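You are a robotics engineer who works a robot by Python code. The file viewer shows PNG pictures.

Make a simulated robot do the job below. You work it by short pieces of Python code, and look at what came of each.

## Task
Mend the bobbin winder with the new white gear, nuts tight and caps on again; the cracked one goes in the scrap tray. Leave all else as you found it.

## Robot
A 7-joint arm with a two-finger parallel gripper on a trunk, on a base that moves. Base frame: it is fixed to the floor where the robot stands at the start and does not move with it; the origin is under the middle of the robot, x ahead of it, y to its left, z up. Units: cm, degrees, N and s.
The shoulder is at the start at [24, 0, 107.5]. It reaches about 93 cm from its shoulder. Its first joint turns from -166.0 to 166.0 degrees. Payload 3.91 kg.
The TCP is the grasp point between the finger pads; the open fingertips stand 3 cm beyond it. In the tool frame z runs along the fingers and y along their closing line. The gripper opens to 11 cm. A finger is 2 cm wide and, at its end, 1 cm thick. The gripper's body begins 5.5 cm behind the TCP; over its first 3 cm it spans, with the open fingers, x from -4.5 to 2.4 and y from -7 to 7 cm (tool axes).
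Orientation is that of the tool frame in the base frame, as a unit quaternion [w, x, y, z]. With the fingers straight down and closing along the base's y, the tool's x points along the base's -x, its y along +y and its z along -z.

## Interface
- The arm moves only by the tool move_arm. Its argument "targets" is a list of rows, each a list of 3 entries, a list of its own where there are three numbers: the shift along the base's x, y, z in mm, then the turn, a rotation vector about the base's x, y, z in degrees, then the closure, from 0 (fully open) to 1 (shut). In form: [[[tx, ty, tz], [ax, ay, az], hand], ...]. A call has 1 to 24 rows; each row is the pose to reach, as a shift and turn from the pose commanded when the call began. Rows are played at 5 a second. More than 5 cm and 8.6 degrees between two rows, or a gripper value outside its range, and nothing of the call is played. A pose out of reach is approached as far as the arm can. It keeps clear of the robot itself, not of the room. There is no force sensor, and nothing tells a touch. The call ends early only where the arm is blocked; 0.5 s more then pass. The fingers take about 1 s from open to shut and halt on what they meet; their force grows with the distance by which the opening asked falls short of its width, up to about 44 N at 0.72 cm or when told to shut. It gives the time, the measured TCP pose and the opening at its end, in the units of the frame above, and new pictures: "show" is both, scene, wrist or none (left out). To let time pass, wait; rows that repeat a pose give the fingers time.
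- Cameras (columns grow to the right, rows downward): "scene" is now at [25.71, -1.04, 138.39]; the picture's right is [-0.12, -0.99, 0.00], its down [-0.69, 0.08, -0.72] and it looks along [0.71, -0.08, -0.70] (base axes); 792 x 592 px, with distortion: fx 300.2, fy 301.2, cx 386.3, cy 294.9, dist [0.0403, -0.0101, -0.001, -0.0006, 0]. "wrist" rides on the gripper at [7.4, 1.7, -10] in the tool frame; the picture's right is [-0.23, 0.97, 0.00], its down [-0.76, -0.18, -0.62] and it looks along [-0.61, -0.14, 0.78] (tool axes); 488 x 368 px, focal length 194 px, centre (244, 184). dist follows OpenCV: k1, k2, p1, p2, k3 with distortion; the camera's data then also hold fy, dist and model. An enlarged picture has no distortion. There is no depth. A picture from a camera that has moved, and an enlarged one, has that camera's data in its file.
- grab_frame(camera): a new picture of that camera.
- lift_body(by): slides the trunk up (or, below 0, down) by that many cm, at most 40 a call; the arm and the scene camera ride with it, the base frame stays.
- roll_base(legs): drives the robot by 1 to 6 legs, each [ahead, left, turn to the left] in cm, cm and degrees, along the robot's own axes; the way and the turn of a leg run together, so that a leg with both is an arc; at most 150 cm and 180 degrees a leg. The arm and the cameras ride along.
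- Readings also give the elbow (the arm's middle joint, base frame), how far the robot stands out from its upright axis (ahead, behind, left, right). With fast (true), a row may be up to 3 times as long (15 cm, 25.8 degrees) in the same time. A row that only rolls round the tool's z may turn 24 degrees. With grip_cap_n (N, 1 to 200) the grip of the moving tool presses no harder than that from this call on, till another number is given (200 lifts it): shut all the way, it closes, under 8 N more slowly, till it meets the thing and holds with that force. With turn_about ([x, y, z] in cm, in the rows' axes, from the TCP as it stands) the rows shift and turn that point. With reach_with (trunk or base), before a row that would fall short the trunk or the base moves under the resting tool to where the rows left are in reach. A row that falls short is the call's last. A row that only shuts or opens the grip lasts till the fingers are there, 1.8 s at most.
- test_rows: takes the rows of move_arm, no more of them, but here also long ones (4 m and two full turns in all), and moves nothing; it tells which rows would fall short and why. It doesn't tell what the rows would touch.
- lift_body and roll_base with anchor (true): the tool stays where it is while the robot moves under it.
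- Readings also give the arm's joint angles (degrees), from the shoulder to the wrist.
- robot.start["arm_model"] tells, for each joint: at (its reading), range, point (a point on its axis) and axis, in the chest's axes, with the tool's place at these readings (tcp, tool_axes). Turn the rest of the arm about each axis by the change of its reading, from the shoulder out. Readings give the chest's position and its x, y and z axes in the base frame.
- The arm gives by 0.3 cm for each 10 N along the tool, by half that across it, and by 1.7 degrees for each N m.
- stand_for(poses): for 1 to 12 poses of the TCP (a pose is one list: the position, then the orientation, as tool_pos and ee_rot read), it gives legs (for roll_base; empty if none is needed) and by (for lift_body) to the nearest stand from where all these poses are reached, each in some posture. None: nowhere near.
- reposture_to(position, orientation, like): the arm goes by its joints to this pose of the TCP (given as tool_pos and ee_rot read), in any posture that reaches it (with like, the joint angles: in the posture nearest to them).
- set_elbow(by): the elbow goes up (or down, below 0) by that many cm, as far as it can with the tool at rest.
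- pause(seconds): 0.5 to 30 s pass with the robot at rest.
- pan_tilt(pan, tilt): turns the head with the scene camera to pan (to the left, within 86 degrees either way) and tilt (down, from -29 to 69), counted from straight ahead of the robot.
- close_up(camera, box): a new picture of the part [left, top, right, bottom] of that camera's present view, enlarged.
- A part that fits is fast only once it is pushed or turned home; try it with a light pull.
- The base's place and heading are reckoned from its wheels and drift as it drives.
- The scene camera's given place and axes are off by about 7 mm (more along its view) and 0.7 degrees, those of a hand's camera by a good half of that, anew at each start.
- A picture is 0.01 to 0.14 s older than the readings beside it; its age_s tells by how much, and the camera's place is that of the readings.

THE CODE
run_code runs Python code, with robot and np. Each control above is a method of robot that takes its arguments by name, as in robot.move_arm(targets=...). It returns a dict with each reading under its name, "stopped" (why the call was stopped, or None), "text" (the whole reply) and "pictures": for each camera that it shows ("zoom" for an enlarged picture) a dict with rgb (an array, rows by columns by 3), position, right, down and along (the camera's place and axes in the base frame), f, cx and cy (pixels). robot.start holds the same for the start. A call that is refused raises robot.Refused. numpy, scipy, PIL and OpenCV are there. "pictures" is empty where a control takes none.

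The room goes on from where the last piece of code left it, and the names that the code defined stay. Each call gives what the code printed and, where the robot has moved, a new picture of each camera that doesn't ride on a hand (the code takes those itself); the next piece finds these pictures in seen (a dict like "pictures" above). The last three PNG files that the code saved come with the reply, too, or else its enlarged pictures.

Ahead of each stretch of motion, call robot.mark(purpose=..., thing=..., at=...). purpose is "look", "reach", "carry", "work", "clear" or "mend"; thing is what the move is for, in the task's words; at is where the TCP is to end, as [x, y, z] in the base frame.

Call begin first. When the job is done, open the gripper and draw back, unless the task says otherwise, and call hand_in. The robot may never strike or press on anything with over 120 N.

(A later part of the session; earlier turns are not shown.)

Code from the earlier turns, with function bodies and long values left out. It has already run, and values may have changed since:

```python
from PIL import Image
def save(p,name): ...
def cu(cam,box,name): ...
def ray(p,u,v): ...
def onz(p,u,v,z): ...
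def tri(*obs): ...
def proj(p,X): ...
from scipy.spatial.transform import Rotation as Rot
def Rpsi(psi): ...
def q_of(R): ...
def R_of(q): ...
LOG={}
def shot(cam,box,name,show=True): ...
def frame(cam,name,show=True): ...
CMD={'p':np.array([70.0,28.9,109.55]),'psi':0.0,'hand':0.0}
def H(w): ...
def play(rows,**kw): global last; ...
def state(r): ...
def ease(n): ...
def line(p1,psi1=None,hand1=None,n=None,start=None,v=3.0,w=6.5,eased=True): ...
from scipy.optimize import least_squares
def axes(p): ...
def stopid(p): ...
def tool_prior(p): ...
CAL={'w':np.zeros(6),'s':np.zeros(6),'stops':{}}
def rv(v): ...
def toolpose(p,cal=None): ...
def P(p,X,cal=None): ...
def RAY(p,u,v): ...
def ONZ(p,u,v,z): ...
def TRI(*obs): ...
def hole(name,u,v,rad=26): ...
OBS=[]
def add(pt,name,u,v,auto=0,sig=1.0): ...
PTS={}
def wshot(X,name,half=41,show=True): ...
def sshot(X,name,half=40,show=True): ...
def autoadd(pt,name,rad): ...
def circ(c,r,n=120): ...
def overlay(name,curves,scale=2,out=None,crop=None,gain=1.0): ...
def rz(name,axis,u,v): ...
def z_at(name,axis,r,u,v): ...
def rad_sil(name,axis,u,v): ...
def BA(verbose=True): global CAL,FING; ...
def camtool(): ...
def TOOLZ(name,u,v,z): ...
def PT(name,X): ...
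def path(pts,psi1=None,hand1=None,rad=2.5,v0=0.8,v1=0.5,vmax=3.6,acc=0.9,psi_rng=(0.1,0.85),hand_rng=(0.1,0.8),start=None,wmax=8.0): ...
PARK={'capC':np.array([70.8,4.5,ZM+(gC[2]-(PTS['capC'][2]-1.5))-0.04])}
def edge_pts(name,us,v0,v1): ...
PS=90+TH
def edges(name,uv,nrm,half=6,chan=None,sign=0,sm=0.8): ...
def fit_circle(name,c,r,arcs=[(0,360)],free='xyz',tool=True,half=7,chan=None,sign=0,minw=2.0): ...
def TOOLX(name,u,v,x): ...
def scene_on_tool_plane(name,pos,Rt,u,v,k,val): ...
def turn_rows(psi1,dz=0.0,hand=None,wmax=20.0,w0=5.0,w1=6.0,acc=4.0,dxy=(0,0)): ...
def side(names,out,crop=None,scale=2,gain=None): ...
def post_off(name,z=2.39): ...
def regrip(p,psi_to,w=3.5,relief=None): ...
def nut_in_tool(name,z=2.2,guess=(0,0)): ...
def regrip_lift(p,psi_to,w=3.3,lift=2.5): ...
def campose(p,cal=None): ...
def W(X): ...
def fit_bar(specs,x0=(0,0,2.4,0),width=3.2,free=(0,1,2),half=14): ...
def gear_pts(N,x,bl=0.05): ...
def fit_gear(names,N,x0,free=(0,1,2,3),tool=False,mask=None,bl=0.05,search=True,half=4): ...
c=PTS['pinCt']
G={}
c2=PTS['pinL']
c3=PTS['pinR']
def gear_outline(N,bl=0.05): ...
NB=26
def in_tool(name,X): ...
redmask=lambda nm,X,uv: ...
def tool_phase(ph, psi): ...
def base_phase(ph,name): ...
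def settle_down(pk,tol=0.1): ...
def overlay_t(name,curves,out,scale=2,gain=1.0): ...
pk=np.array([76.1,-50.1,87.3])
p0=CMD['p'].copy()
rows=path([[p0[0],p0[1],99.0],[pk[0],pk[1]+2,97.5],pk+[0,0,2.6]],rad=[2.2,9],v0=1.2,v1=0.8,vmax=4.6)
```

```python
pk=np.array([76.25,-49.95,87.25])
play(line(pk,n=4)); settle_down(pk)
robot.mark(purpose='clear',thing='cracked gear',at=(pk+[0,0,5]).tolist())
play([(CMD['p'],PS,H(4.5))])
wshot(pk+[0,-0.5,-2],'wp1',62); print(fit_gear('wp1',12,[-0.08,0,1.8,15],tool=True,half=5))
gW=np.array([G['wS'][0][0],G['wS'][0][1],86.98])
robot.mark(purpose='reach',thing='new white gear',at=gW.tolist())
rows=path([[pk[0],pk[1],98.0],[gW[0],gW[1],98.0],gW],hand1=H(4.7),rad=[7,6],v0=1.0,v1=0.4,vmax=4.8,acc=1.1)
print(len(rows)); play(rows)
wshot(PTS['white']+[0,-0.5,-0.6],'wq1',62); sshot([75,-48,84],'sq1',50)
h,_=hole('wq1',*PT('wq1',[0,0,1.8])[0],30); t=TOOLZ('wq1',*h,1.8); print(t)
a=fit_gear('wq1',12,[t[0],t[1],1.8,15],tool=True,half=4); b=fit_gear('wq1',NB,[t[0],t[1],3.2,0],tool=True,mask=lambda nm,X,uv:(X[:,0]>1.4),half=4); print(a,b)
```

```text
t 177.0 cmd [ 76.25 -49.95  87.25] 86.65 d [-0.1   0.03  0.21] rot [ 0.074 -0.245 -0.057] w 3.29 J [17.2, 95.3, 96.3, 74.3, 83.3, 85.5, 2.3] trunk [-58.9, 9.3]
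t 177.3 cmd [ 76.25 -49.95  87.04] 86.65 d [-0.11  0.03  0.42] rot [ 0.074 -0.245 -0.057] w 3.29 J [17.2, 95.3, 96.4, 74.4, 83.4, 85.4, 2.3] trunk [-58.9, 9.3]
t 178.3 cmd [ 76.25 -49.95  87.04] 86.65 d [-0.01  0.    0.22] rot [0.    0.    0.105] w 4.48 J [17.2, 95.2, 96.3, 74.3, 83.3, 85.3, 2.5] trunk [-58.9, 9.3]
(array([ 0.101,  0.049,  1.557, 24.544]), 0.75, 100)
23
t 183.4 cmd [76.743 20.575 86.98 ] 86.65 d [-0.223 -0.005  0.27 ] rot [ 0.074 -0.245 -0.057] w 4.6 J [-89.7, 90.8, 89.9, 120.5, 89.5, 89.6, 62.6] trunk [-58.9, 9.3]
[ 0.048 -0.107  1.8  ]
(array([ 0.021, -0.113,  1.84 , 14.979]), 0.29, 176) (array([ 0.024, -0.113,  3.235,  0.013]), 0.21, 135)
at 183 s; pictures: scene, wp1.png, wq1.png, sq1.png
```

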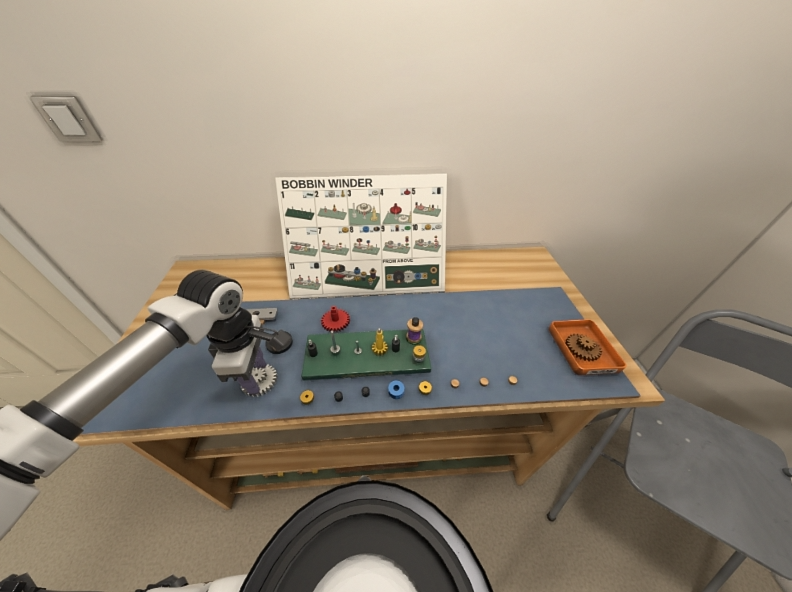

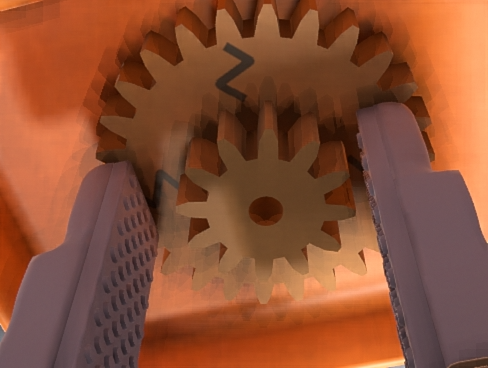

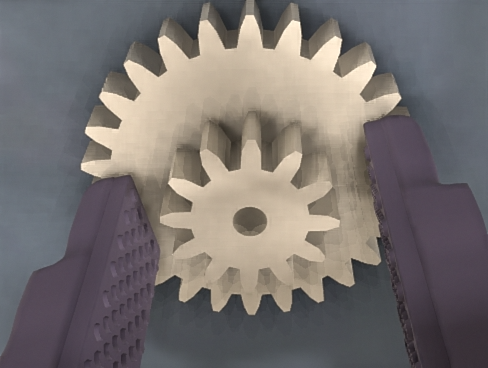

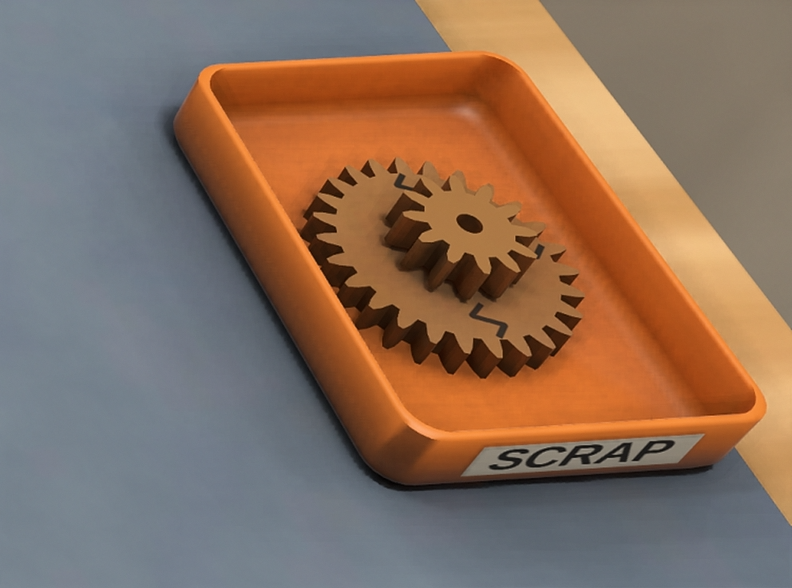

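```python
gW=CMD['p']+Rpsi(PS).apply([0.02,-0.1,0])
play([(gW,PS,H(4.0)),(gW,PS,1.0)],grip_cap_n=18)
pinC=PTS['pinCt'].copy()
hov=np.array([pinC[0]+0.05,pinC[1]-0.03,pinC[2]+4.13+0.6])
robot.mark(purpose='carry',thing='new white gear',at=[pinC[0],pinC[1],88.8])
rows=path([[gW[0],gW[1],97.8],[hov[0],hov[1],97.8],hov],rad=[4,1.2],v0=0.6,v1=0.4,vmax=3.4)
print(len(rows)); play(rows)
frame('wrist','wr'); wshot(hov+[0,-0.5,-2.4],'wr1',62)
a=fit_gear('wr1',12,[0,0,1.84,15],tool=True,half=5); b=fit_gear('wr1',NB,[0,0,3.24,0],tool=True,mask=lambda nm,X,uv:(X[:,0]>1.4),half=5); print(a,b)
def refshots(tag,pts,half=41):
    ims=[]
    for n in pts:
        p=wshot(PTS[n],tag+'_'+n,half,False); uv=P(p,PTS[n]); print(n,uv.round(1)); im=p['rgb'].copy(); ims.append(im)
    while len(ims)%2: ims.append(np.zeros_like(ims[0]))
    Image.fromarray(np.vstack([np.hstack(ims[i:i+2]) for i in range(0,len(ims),2)])).save('refs.png')
refshots('wr',['pinR','postR','pkB','pkC'])
```

```text
t 184.5 cmd [76.841 20.549 86.98 ] 86.65 d [-0.221  0.011  0.11 ] rot [-0.009 -0.324 -0.057] w 3.33 J [-89.6, 90.7, 90.0, 120.4, 89.6, 89.5, 62.6] trunk [-58.9, 9.3]
14
t 187.9 cmd [80.455  0.062 92.614] 86.65 d [0.045 0.078 0.016] rot [ 0.074 -0.245 -0.057] w 3.29 J [-62.4, 99.0, 85.8, 122.8, 80.5, 88.6, 32.8] trunk [-58.9, 9.3]
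(array([ 0.002, -0.014,  1.835, 15.106]), 0.36, 172) (array([ 0.01 , -0.009,  3.222,  0.185]), 0.24, 135)
pinR [242.1 183.2]
postR [244.5 161.4]
pkB [241.5 186.3]
pkC [241.6 186.1]
at 188 s; pictures: scene, wr.png, wr1.png, refs.png
```

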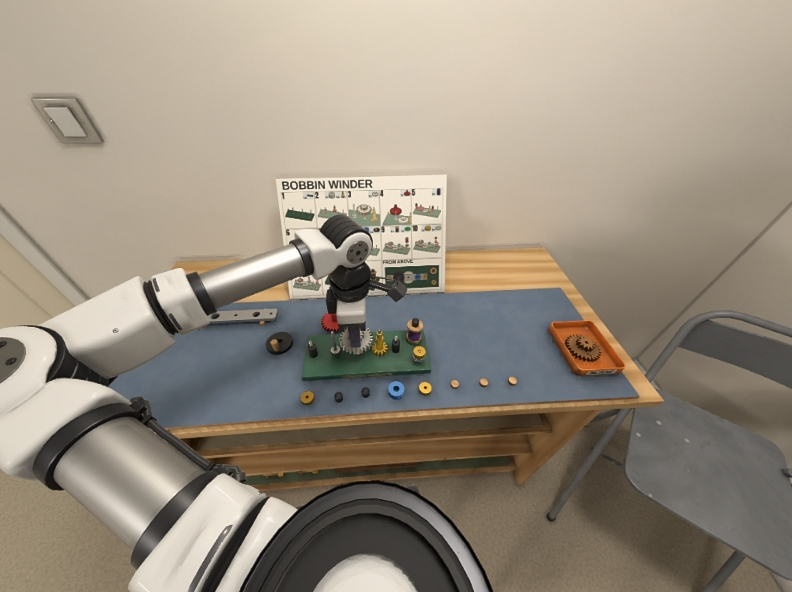

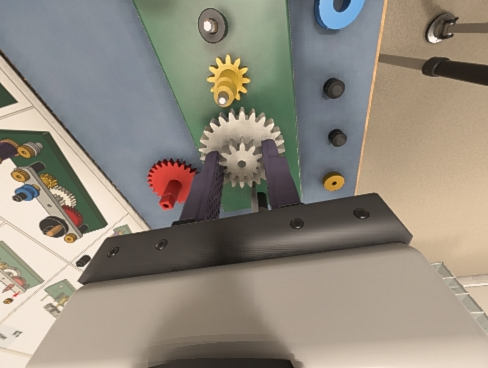

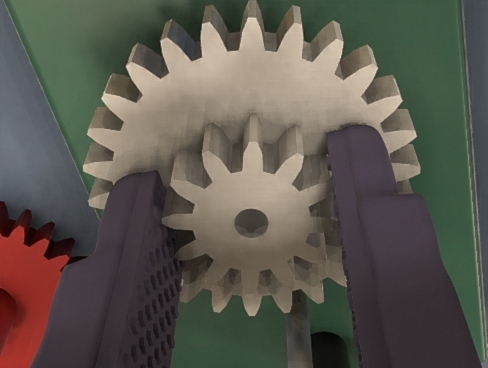

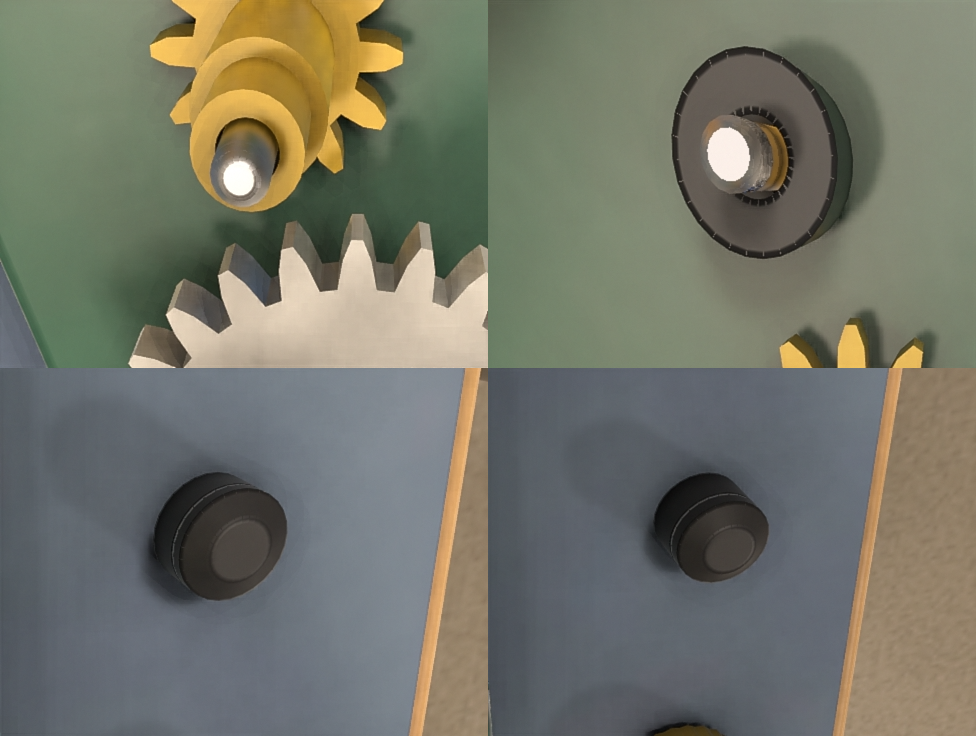

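```python
def locate(obs,sp=0.2,sr=0.12,keep=True):
    p=LOG[obs[0][0]]; k=stopid(p); CAL['stops'][k]=np.zeros(6)
    def res(d):
        CAL['stops'][k]=d
        return np.concatenate([(P(LOG[n],PTS[pt])-[u,v])/1.2 for n,pt,u,v in obs]+[d/[sp,sp,sp,sr,sr,sr]])
    s=least_squares(res,np.zeros(6)); CAL['stops'][k]=s.x
    pos,Rt=toolpose(p); print('tool-cmd',pos-CMD['p'],'rot',(Rot.from_matrix(Rt)*Rpsi(CMD['psi']).inv()).as_rotvec(degrees=True),'res',s.fun[:-6].round(1))
    if keep:
        for n,pt,u,v in obs: OBS.append((pt,n,u,v,1.3))
    return pos,Rt
pos,Rt=locate([('wr_pinR','pinR',239,178),('wr_postR','postR',240.5,154),('wr_pkB','pkB',241,182),('wr_pkC','pkC',241.5,181)])
bore=pos+Rt@np.array([0.008,-0.01,4.13]); print('bore',bore,'pin',PTS['pinCt'],'err',bore-PTS['pinCt'],'phase',base_phase(0.15,'wr1')%(360/NB))
print('pinion',fit_gear('wr_pinR',12,[c3[0],c3[1],85.56,11.8],free=(0,1,3),half=5,search=False))
```

```text
tool-cmd [-0.006  0.135  0.009] rot [ 0.073 -0.208 -0.072] res [ 0.  -0.3  0.1  0.2 -0.1 -0.6 -0.1  1. ]
bore [80.474  0.193 88.494] pin [80.405  0.092 87.884] err [0.068 0.101 0.609] phase 3.3553584700395547
pinion (array([80.125, -4.697, 85.56 , 11.576]), 0.42, 84)
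at 188 s; pictures: none, as the robot has not moved
```

```python
p0=CMD['p'].copy(); p1=p0+[-0.06,-0.08,0]
robot.mark(purpose='carry',thing='new white gear',at=[p1[0],p1[1],88.8])
play([(p1+[0,0,-dz],PS,1.0) for dz in(0.2,0.45,0.7,1.0,1.3)])
wshot(CMD['p']+[0,-0.5,-2.4],'ws1',62)
a=fit_gear('ws1',12,[0,0,1.84,15],tool=True,half=5); b=fit_gear('ws1',NB,[0,0,3.24,0],tool=True,mask=lambda nm,X,uv:(X[:,0]>1.4),half=5); print(a,b)
refshots('ws',['pinR','postR','pkB','pkC'])
```

```text
t 189.2 cmd [80.395 -0.018 91.314] 86.65 d [-0.065  0.178  0.116] rot [ 0.226 -0.574 -0.057] w 3.29 J [-62.2, 98.3, 87.4, 123.5, 82.2, 87.6, 32.0] trunk [-58.9, 9.3]
(array([ 0.012, -0.013,  1.815, 15.139]), 0.43, 169) (array([ 0.01 , -0.014,  3.222,  0.235]), 0.23, 135)
pinR [243.8 185.9]
postR [244.6 175.4]
pkB [246.3 183.9]
pkC [242.2 184.9]
at 189 s; pictures: scene, ws1.png, refs.png
```

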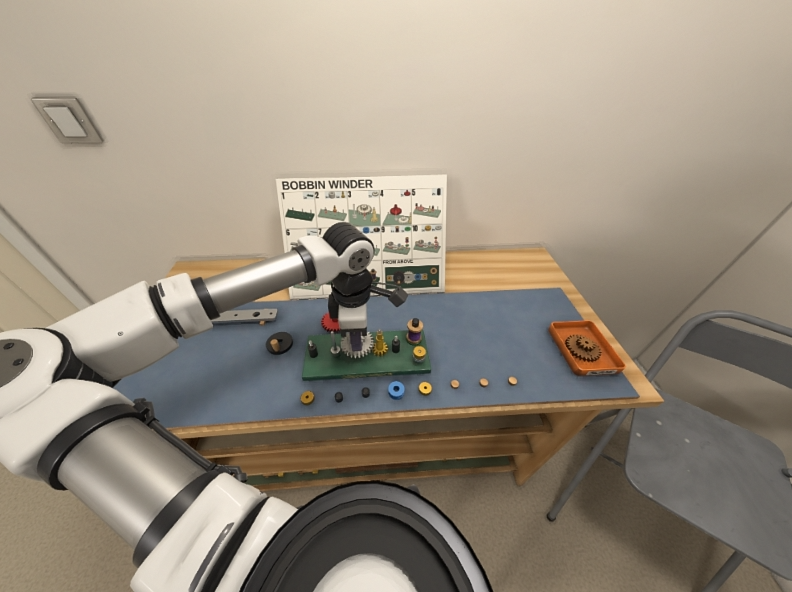

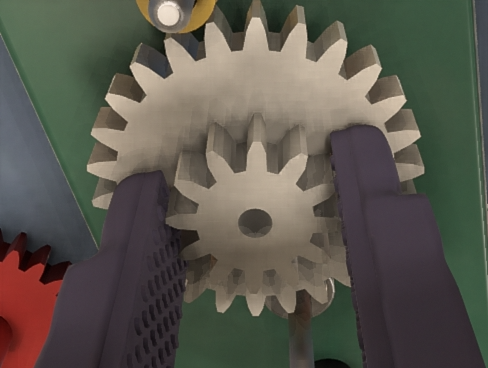

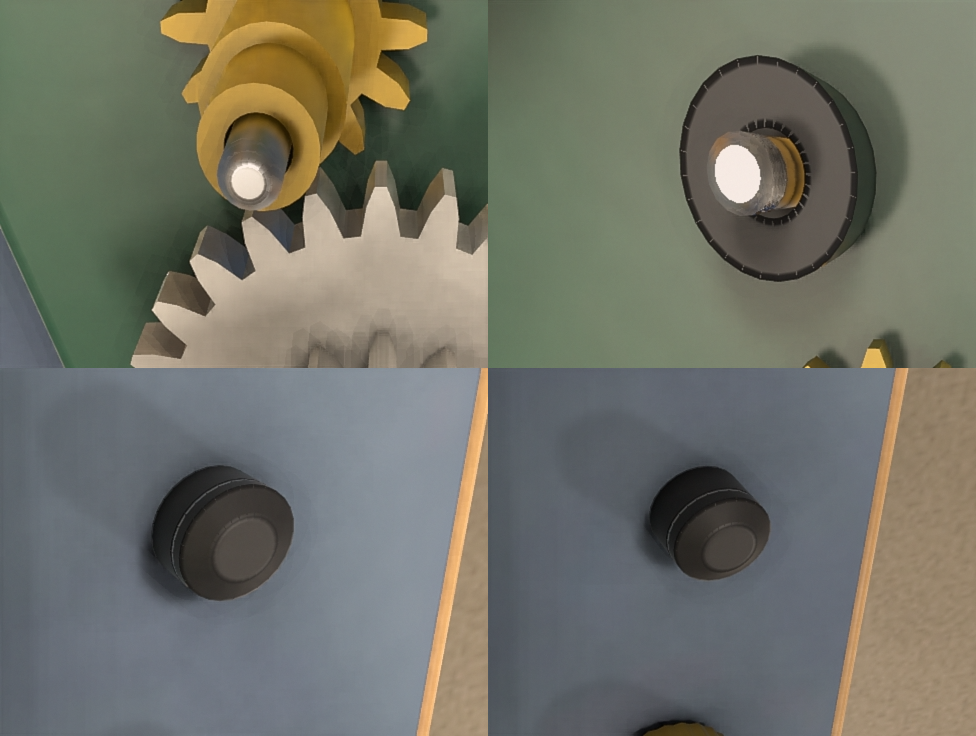

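```python
pos,Rt=locate([('ws_pinR','pinR',248,181.5),('ws_postR','postR',250,173.5),('ws_pkB','pkB',245,181.5),('ws_pkC','pkC',241.5,180.5)])
bore=pos+Rt@np.array([0.008,-0.012,4.13]); print('bore',bore,'err',bore-PTS['pinCt'],'phase',base_phase(0.2,'ws1')%(360/NB))
```

```text
tool-cmd [-0.04   0.075  0.117] rot [ 0.195 -0.467  0.032] res [ 0.2 -0.3 -0.3  0.3  0.3 -0.4 -0.2  0.5]
bore [80.401  0.062 87.302] err [-0.004 -0.03  -0.583] phase 3.4106153943184054
at 189 s; pictures: none, as the robot has not moved
```

```python
p0=CMD['p'].copy()+[0.0,0.02,0]
play([(p0+[0,0,-dz],PS,1.0) for dz in(0.5,1.0,1.45,1.8,2.1,2.4,2.65)])
wshot(PTS['pinC']+[0,-1.5,-2.0],'wt1',70)
a=fit_gear('wt1',12,[0,0,1.84,15],tool=True,half=5); b=fit_gear('wt1',NB,[0,0,3.24,0],tool=True,mask=lambda nm,X,uv:(X[:,0]>1.4)&(X[:,1]>0),half=5); print(a,b)
sshot(PTS['pinC']+[0,-1,-2],'st1',42); refshots('wt',['pinR','pinCt','pkB','pkC'])
```

```text
t 190.9 cmd [80.395  0.002 88.664] 86.65 d [ 0.085 -0.022  0.216] rot [ 0.31  -0.495 -0.057] w 3.29 J [-62.0, 96.7, 90.6, 123.8, 85.3, 85.8, 31.7] trunk [-58.9, 9.3]
(array([ 0.008, -0.014,  1.823, 15.171]), 0.3, 167) (array([ 0.007,  0.005,  3.198, -0.151]), 0.25, 65)
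pinR [243.7 184.1]
pinCt [244.9 183.2]
pkB [241.8 184.6]
pkC [246.6 183.3]
at 191 s; pictures: scene, wt1.png, st1.png, refs.png
```

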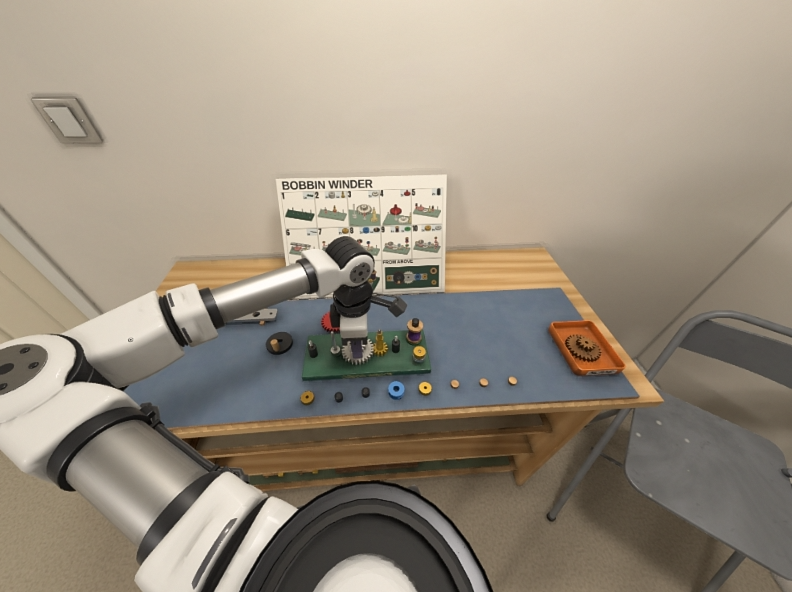

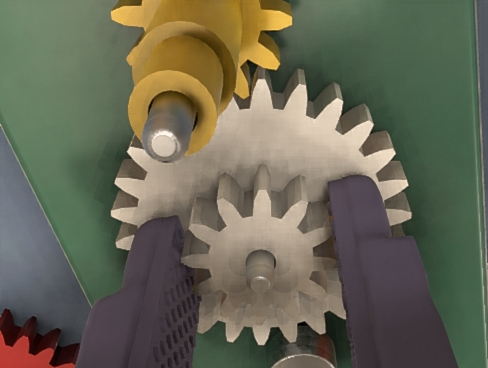

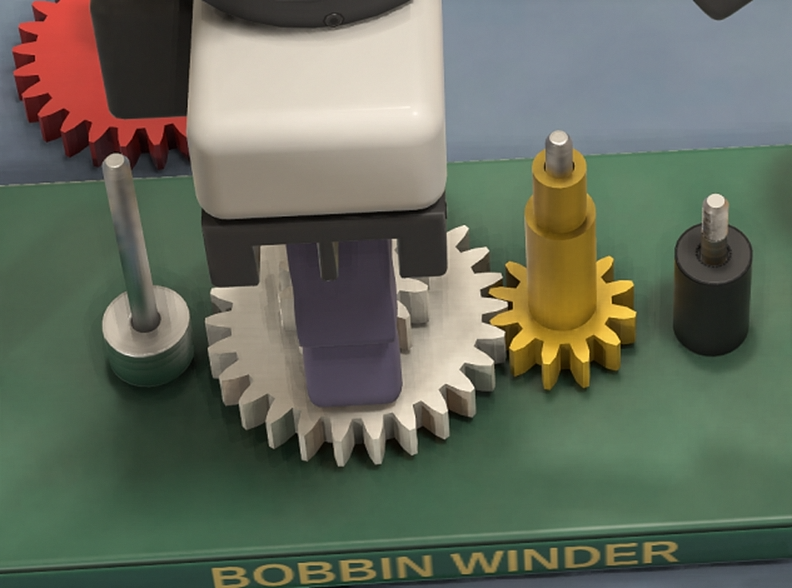

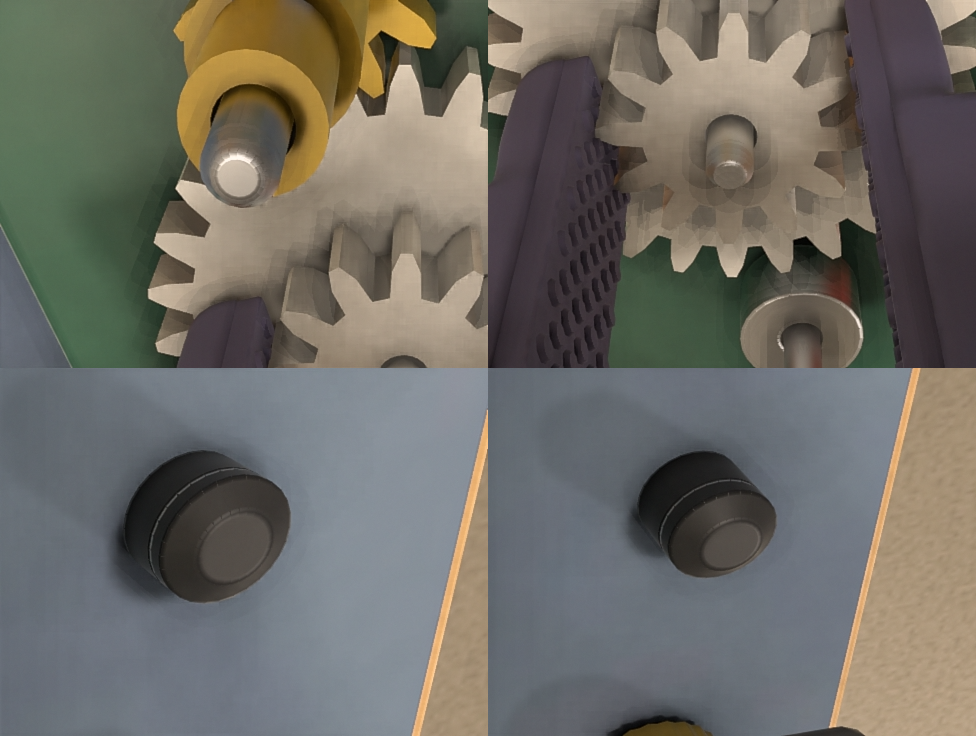

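```python
pos,Rt=locate([('wt_pinR','pinR',237,178),('wt_pinCt','pinCt',242,175),('wt_pkB','pkB',235,178),('wt_pkC','pkC',243.5,177)])
print('small top z',pos[2]-1.83)
robot.mark(purpose='clear',thing='new white gear',at=(CMD['p']+[0,0,5]).tolist())
play([(CMD['p'],PS,H(4.6))])
wshot(PTS['pinC']+[0,-1.5,-2.0],'wu1',70,False)
a=fit_gear('wu1',12,[0,0,1.84,15],tool=True,half=5); print(a)
gR2=PARK['red']+[0,0,0.0]
robot.mark(purpose='reach',thing='red gear',at=gR2.tolist())
p0=CMD['p'].copy()
rows=path([[p0[0],p0[1],96.3],[gR2[0],gR2[1],95.5],gR2],hand1=H(3.0),rad=[2.5,3.0],v0=0.9,v1=0.4,hand_rng=(0.2,0.55))
print(len(rows)); play(rows)
wshot(gR2+[0,-1,-3],'wv1',60); print(fit_gear('wv1',NB,[0,0,3.5,0],tool=True,mask=redmask,half=8,search=False)); sshot(PTS['pinC']+[0,0,-2],'sv2',42)
G['newS']=fit_gear('sv2',12,[c[0],c[1],86.97,11.7],free=(0,1,3),half=5); G['newB']=fit_gear('sv2',NB,[c[0],c[1],85.57,3.6],free=(0,1,3),half=5); print(G['newS'],G['newB'])
print(fit_gear('sv2',12,[c3[0],c3[1],85.56,12],free=(0,1,3),half=5,mask=lambda nm,X,uv:(X[:,0]<c3[0]+0.9)))
```

```text
tool-cmd [-0.04   0.053  0.211] rot [ 0.365 -0.469  0.024] res [ 0.3 -0.8 -0.4  1.4  0.6  0.3 -0.9 -0.3]
small top z 87.04491442909726
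t 192.5 cmd [80.395  0.002 88.664] 86.65 d [0.135 0.008 0.166] rot [0.245 0.074 0.105] w 4.6 J [-61.7, 96.7, 90.8, 123.3, 84.9, 86.0, 31.9] trunk [-58.9, 9.3]
(array([ 0.024,  0.022,  1.768, 14.904]), 0.38, 176)
11
t 195.1 cmd [91.    5.   87.25] 86.65 d [-0.21 -0.01  0.14] rot [0.005 0.162 0.105] w 2.98 J [-56.1, 94.5, 93.0, 101.2, 86.0, 86.3, 48.4] trunk [-58.9, 9.3]
(array([-0.111, -0.14 ,  3.749, -0.022]), 0.21, 153)
(array([80.375,  0.068, 86.97 , 11.76 ]), 0.27, 179) (array([80.381,  0.07 , 85.57 ,  3.7  ]), 0.25, 404)
(array([80.133, -4.693, 85.56 , 11.68 ]), 0.24, 123)
at 195 s; pictures: scene, wv1.png, sv2.png
```

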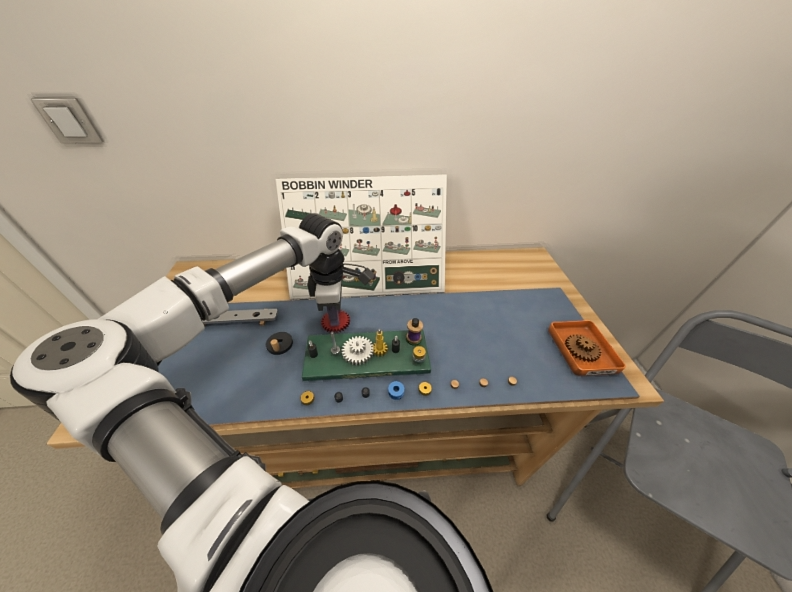

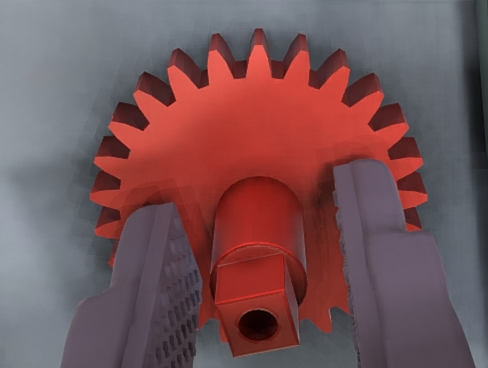

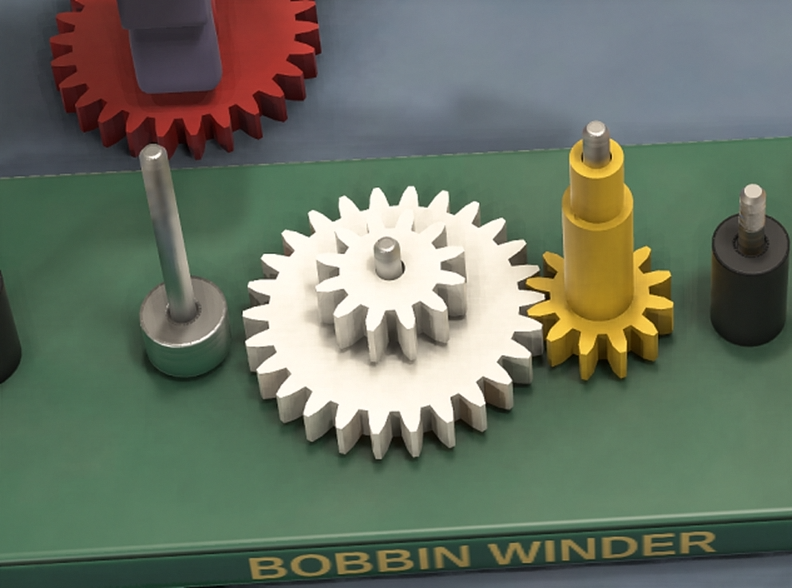

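```python
gR2=CMD['p']+Rpsi(PS).apply([-0.08,-0.13,0])+[0,0,-0.2]
play([(gR2,PS,H(2.3)),(gR2,PS,1.0)],grip_cap_n=20)
pinL=PTS['pinL'].copy()
hov=np.array([pinL[0]+0.03,pinL[1],pinL[2]+4.45+0.55])
robot.mark(purpose='carry',thing='red gear',at=[pinL[0],pinL[1],90.3])
rows=path([[gR2[0],gR2[1],97.8],[hov[0],hov[1],97.8],hov],rad=[4,1.0],v0=0.6,v1=0.4,vmax=3.2)
print(len(rows)); play(rows)
frame('wrist','ww'); wshot(hov+[0,-1,-3.5],'ww1',60)
b=fit_gear('ww1',NB,[0,0,3.55,0],tool=True,mask=redmask,half=8,search=False); print(b)
refshots('ww',['pinR','pinCt','pkB','pkC'])
```

```text
t 196.3 cmd [91.134  5.072 87.05 ] 86.65 d [-0.034 -0.042  0.12 ] rot [0.005 0.162 0.105] w 1.76 J [-56.0, 94.3, 93.2, 100.9, 86.2, 86.1, 48.7] trunk [-58.9, 9.3]
10
t 198.7 cmd [80.718  4.88  96.538] 86.65 d [-0.208  0.02   0.142] rot [0.005 0.162 0.105] w 1.71 J [-68.4, 100.9, 81.0, 120.2, 75.9, 92.3, 40.3] trunk [-58.9, 9.3]
(array([ 0.019, -0.003,  3.421,  0.048]), 0.22, 155)
pinR [245.   12.4]
pinCt [245.5 183.9]
pkB [246.7 162.8]
pkC [242.6 184.4]
at 199 s; pictures: scene, ww.png, ww1.png, refs.png
```

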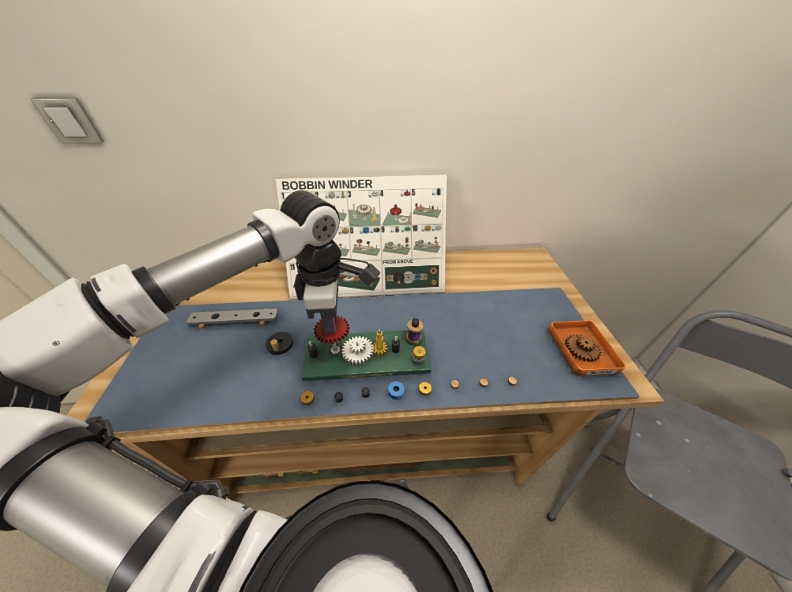

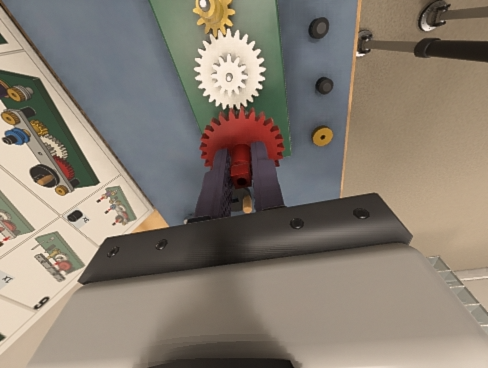

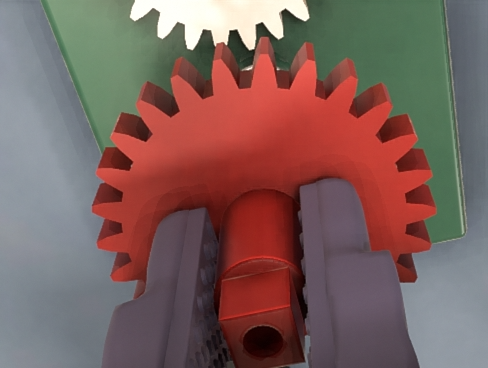

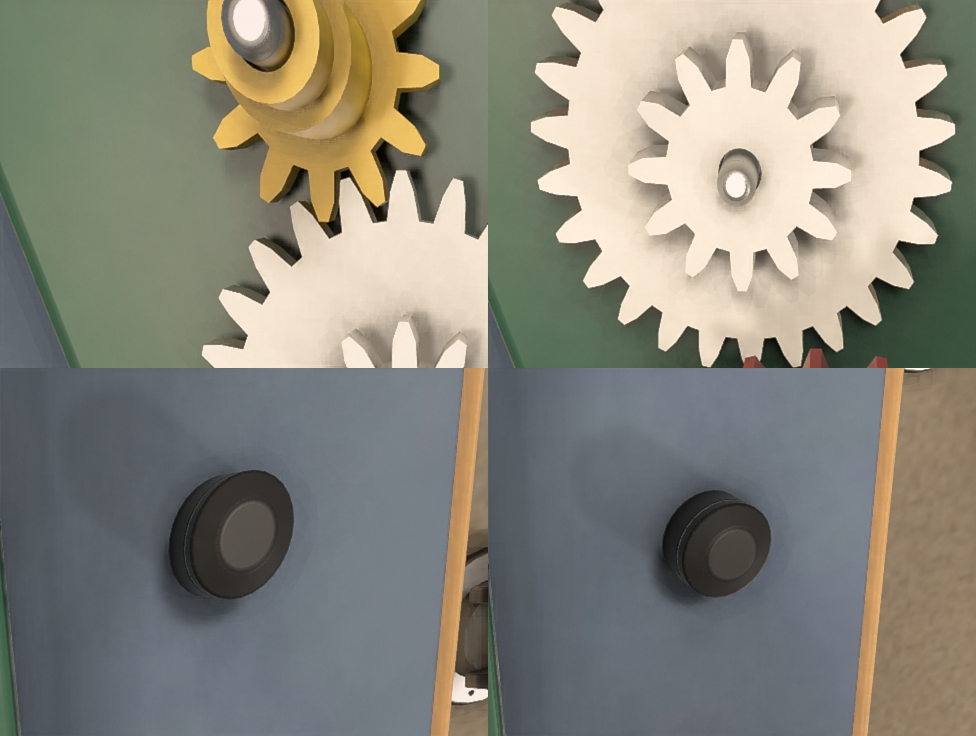

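```python
pos,Rt=locate([('ww_pinR','pinR',250,19),('ww_pinCt','pinCt',248,185),('ww_pkB','pkB',247.5,166),('ww_pkC','pkC',244.5,185.5)])
bore=pos+Rt@np.array([b[0][0],b[0][1],b[0][2]+0.9]); print('bore',bore,'err',bore-PTS['pinL'],'phase',base_phase(b[0][3],'ww1')%(360/NB))
print(fit_gear('ww_pinCt',12,[c[0],c[1],86.97,11.7],half=5),fit_gear('ww_pinCt',NB,[c[0],c[1],85.57,3.7],half=5))
```

```text
tool-cmd [-0.082 -0.052  0.142] rot [-0.011  0.209  0.031] res [ 0.  -0.4  0.5  0.7  0.1 -0.4 -0.8  0.2]
bore [80.622  4.807 92.359] err [-0.066 -0.072  0.821] phase 3.5609179412080394
(array([80.386,  0.065, 87.019, 11.804]), 0.27, 166) (array([80.385,  0.066, 85.626,  3.697]), 0.24, 267)
at 199 s; pictures: none, as the robot has not moved
```

```python
p1=CMD['p']+[0.06,0.06,0]
play([(p1+[0,0,-dz],PS,1.0) for dz in(0.3,0.6,0.85,1.15,1.55)])
wshot(CMD['p']+[0,-1,-3.5],'wx1',60,False)
b=fit_gear('wx1',NB,[0,0,3.42,0],tool=True,mask=redmask,half=6,search=False); print(b)
refshots('wx',['pinR','pinCt','pkB','pkC'])
```

```text
t 200.1 cmd [80.778  4.94  94.988] 86.65 d [-0.058  0.02   0.022] rot [-0.157  0.167  0.105] w 1.71 J [-68.5, 99.7, 82.9, 120.6, 77.7, 91.1, 40.5] trunk [-58.9, 9.3]
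(array([ 0.015, -0.004,  3.427,  0.051]), 0.23, 155)
pinR [242.6 -28. ]
pinCt [246.  183.6]
pkB [245.5 153.4]
pkC [242.3 183.6]
at 200 s; pictures: scene, refs.png
```

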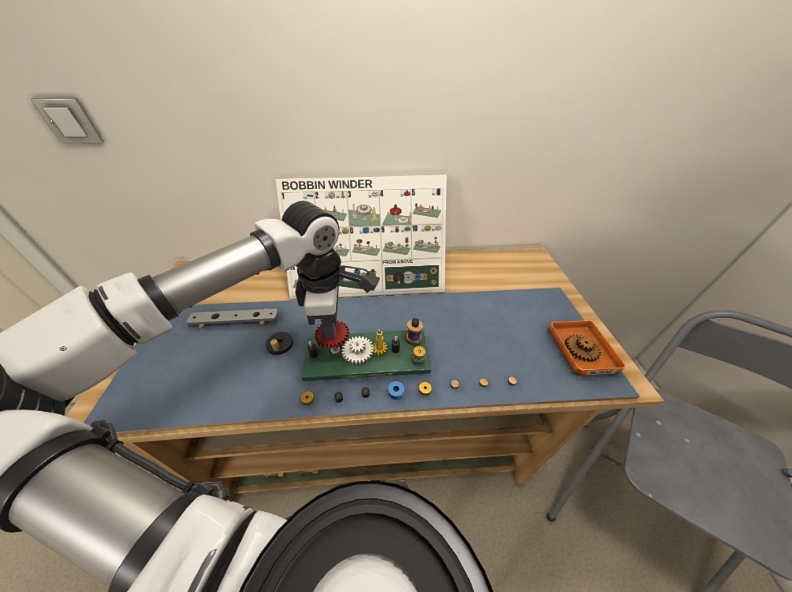

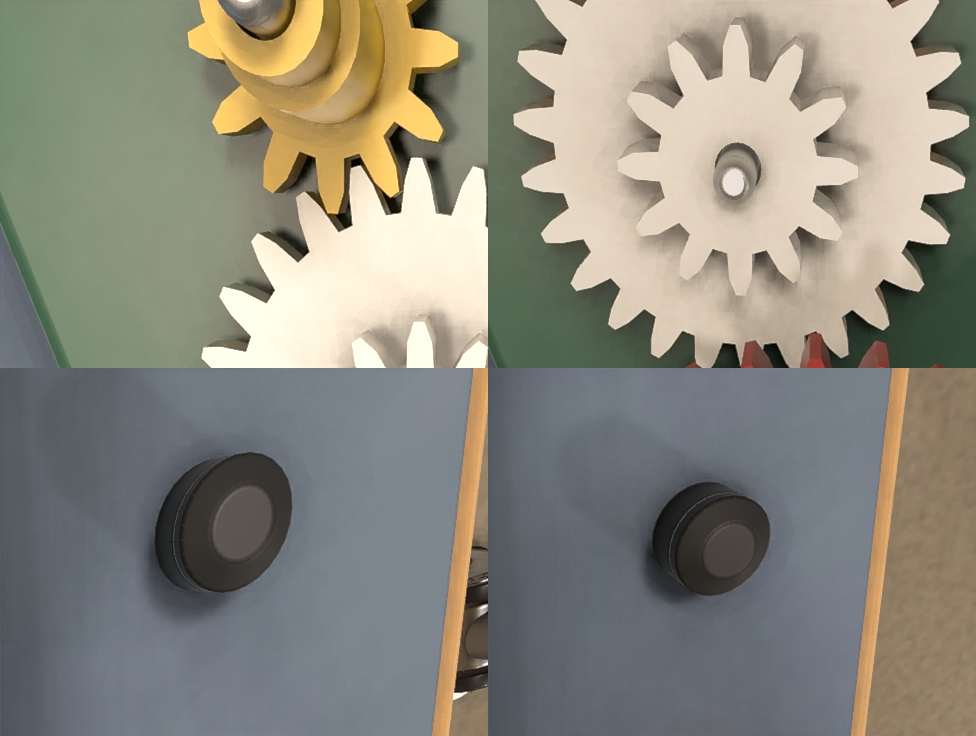

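```python
pos,Rt=locate([('wx_pinCt','pinCt',245.5,182),('wx_pkB','pkB',243.5,154),('wx_pkC','pkC',241,183)])
bore=pos+Rt@np.array([b[0][0],b[0][1],b[0][2]+0.9]); print('err',bore-PTS['pinL'])
p1=CMD['p'].copy()
play([(np.array([p1[0],p1[1],z]),PS,1.0) for z in(94.3,93.4,92.5,91.8,91.3,90.9,90.5,90.15)])
wshot(PTS['pinL']+[0,-1.5,-4],'wy1',60); b=fit_gear('wy1',NB,[0,0,3.42,0],tool=True,mask=redmask,half=6,search=False); print(b)
sshot(PTS['pinC']+[0,2,-2],'sy2',42); wshot(PTS['pinCt'],'wy2',41); print(P(LOG['wy2'],PTS['pinCt']))
```

```text
tool-cmd [-0.048  0.048 -0.006] rot [-0.265  0.271  0.132] res [ 0.1  0.3  0.2 -0.3 -0.3 -0. ]
err [ 0.024  0.073 -0.883]
t 202.1 cmd [80.778  4.94  90.15 ] 86.65 d [-0.108  0.     0.23 ] rot [-0.157  0.167 -0.057] w 1.71 J [-68.3, 96.8, 88.5, 121.9, 83.3, 87.7, 39.8] trunk [-58.9, 9.3]
(array([ 0.018, -0.001,  3.425,  0.03 ]), 0.22, 154)
[241.607 182.504]
at 202 s; pictures: scene, wy1.png, sy2.png, wy2.png
```

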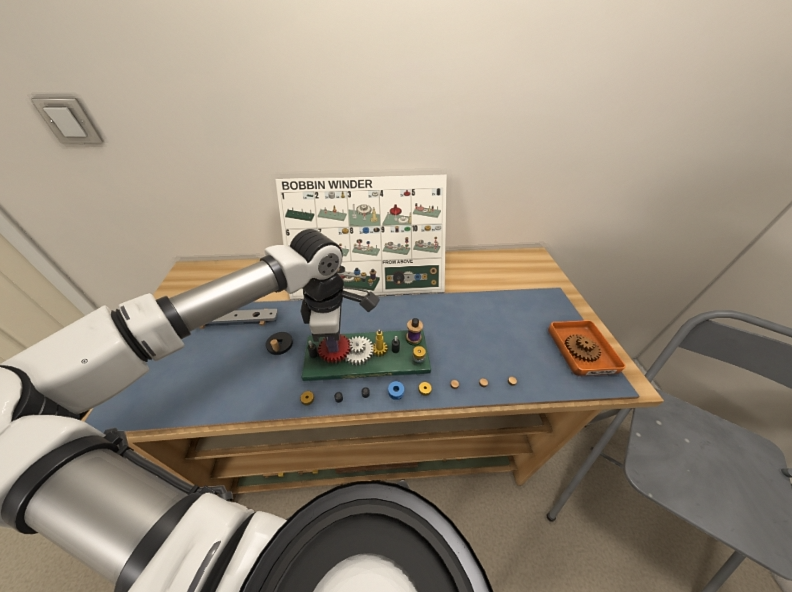

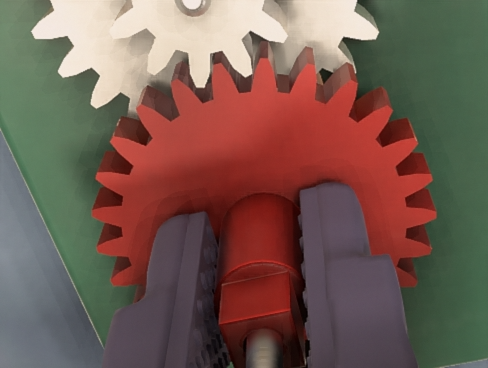

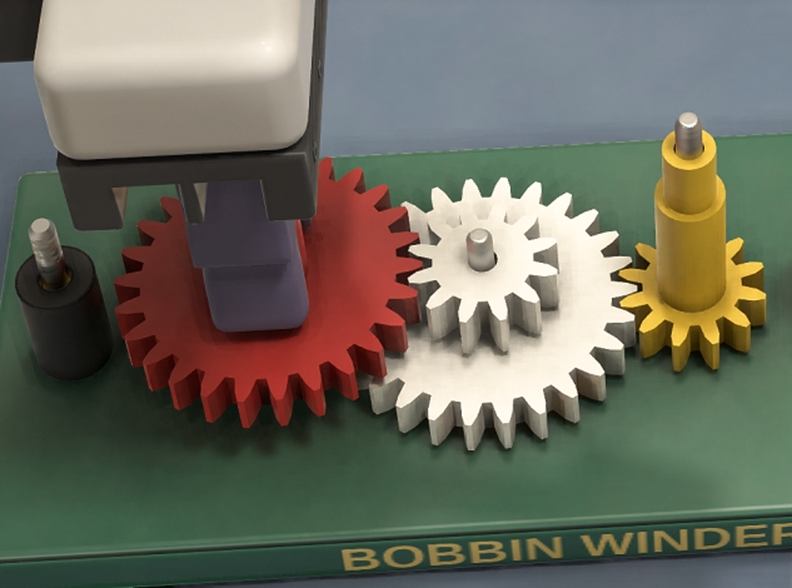

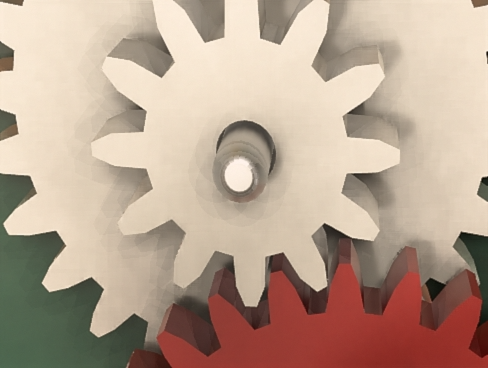

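```python
robot.mark(purpose='clear',thing='red gear',at=(CMD['p']+[0,0,5]).tolist())
play([(CMD['p'],PS,H(3.1))])
gBr2=PARK['bridge']+[0,0,-0.05]
robot.mark(purpose='reach',thing='bridge',at=gBr2.tolist())
p0=CMD['p'].copy()
rows=path([[p0[0],p0[1],97.0],[gBr2[0],gBr2[1],95.5],gBr2],hand1=H(4.4),rad=[2.2,4.5],v0=0.9,v1=0.4,hand_rng=(0.2,0.55))
print(len(rows)); play(rows)
wshot(gBr2+[0,-0.65,-2.2],'wz1',50); wshot(gBr2+[-0.4,-7.4,-2.2],'wz2',50,False)
fb=fit_bar([('wz1',-2.5,3.3),('wz2',5.5,9)],x0=(0,0,2.2,0),free=(0,1,2,3)); print(fb)
h,_=hole('wz1',*PT('wz1',[0.64,fb[0][0],fb[0][2]])[0],32); print(TOOLZ('wz1',*h,fb[0][2]))
sshot(PTS['pinC']+[0,0,-2],'sz2',42)
print(fit_gear('sz2',12,[c[0],c[1],86.97,11.7],free=(0,1,3),half=5),fit_gear('sz2',NB,[c2[0],c2[1],86.77,3.6],free=(0,1,3),half=5,mask=lambda nm,X,uv:X[:,0]<c2[0]+2))
side(['sh2','sz2'],'m.png',(0,110,480,470),2)
```

```text
t 202.7 cmd [80.778  4.94  90.15 ] 86.65 d [-0.098  0.04   0.21 ] rot [-0.157  0.167  0.021] w 3.14 J [-68.3, 96.8, 88.5, 121.9, 83.3, 87.6, 39.8] trunk [-58.9, 9.3]
16
t 206.3 cmd [95.096 29.567 86.55 ] 86.65 d [-0.206  0.113  0.01 ] rot [-0.167 -0.157 -0.219] w 4.39 J [-64.6, 91.2, 92.3, 72.1, 87.9, 87.9, 86.0] trunk [-58.9, 9.3]
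(array([-0.086, -0.311,  2.139,  0.685]), 0.23, 112)
[ 0.786 -0.093  2.139]
(array([80.378,  0.072, 86.97 , 11.786]), 0.26, 184) (array([80.708,  4.93 , 86.77 ,  3.558]), 0.25, 282)
at 206 s; pictures: scene, wz1.png, sz2.png, m.png
```

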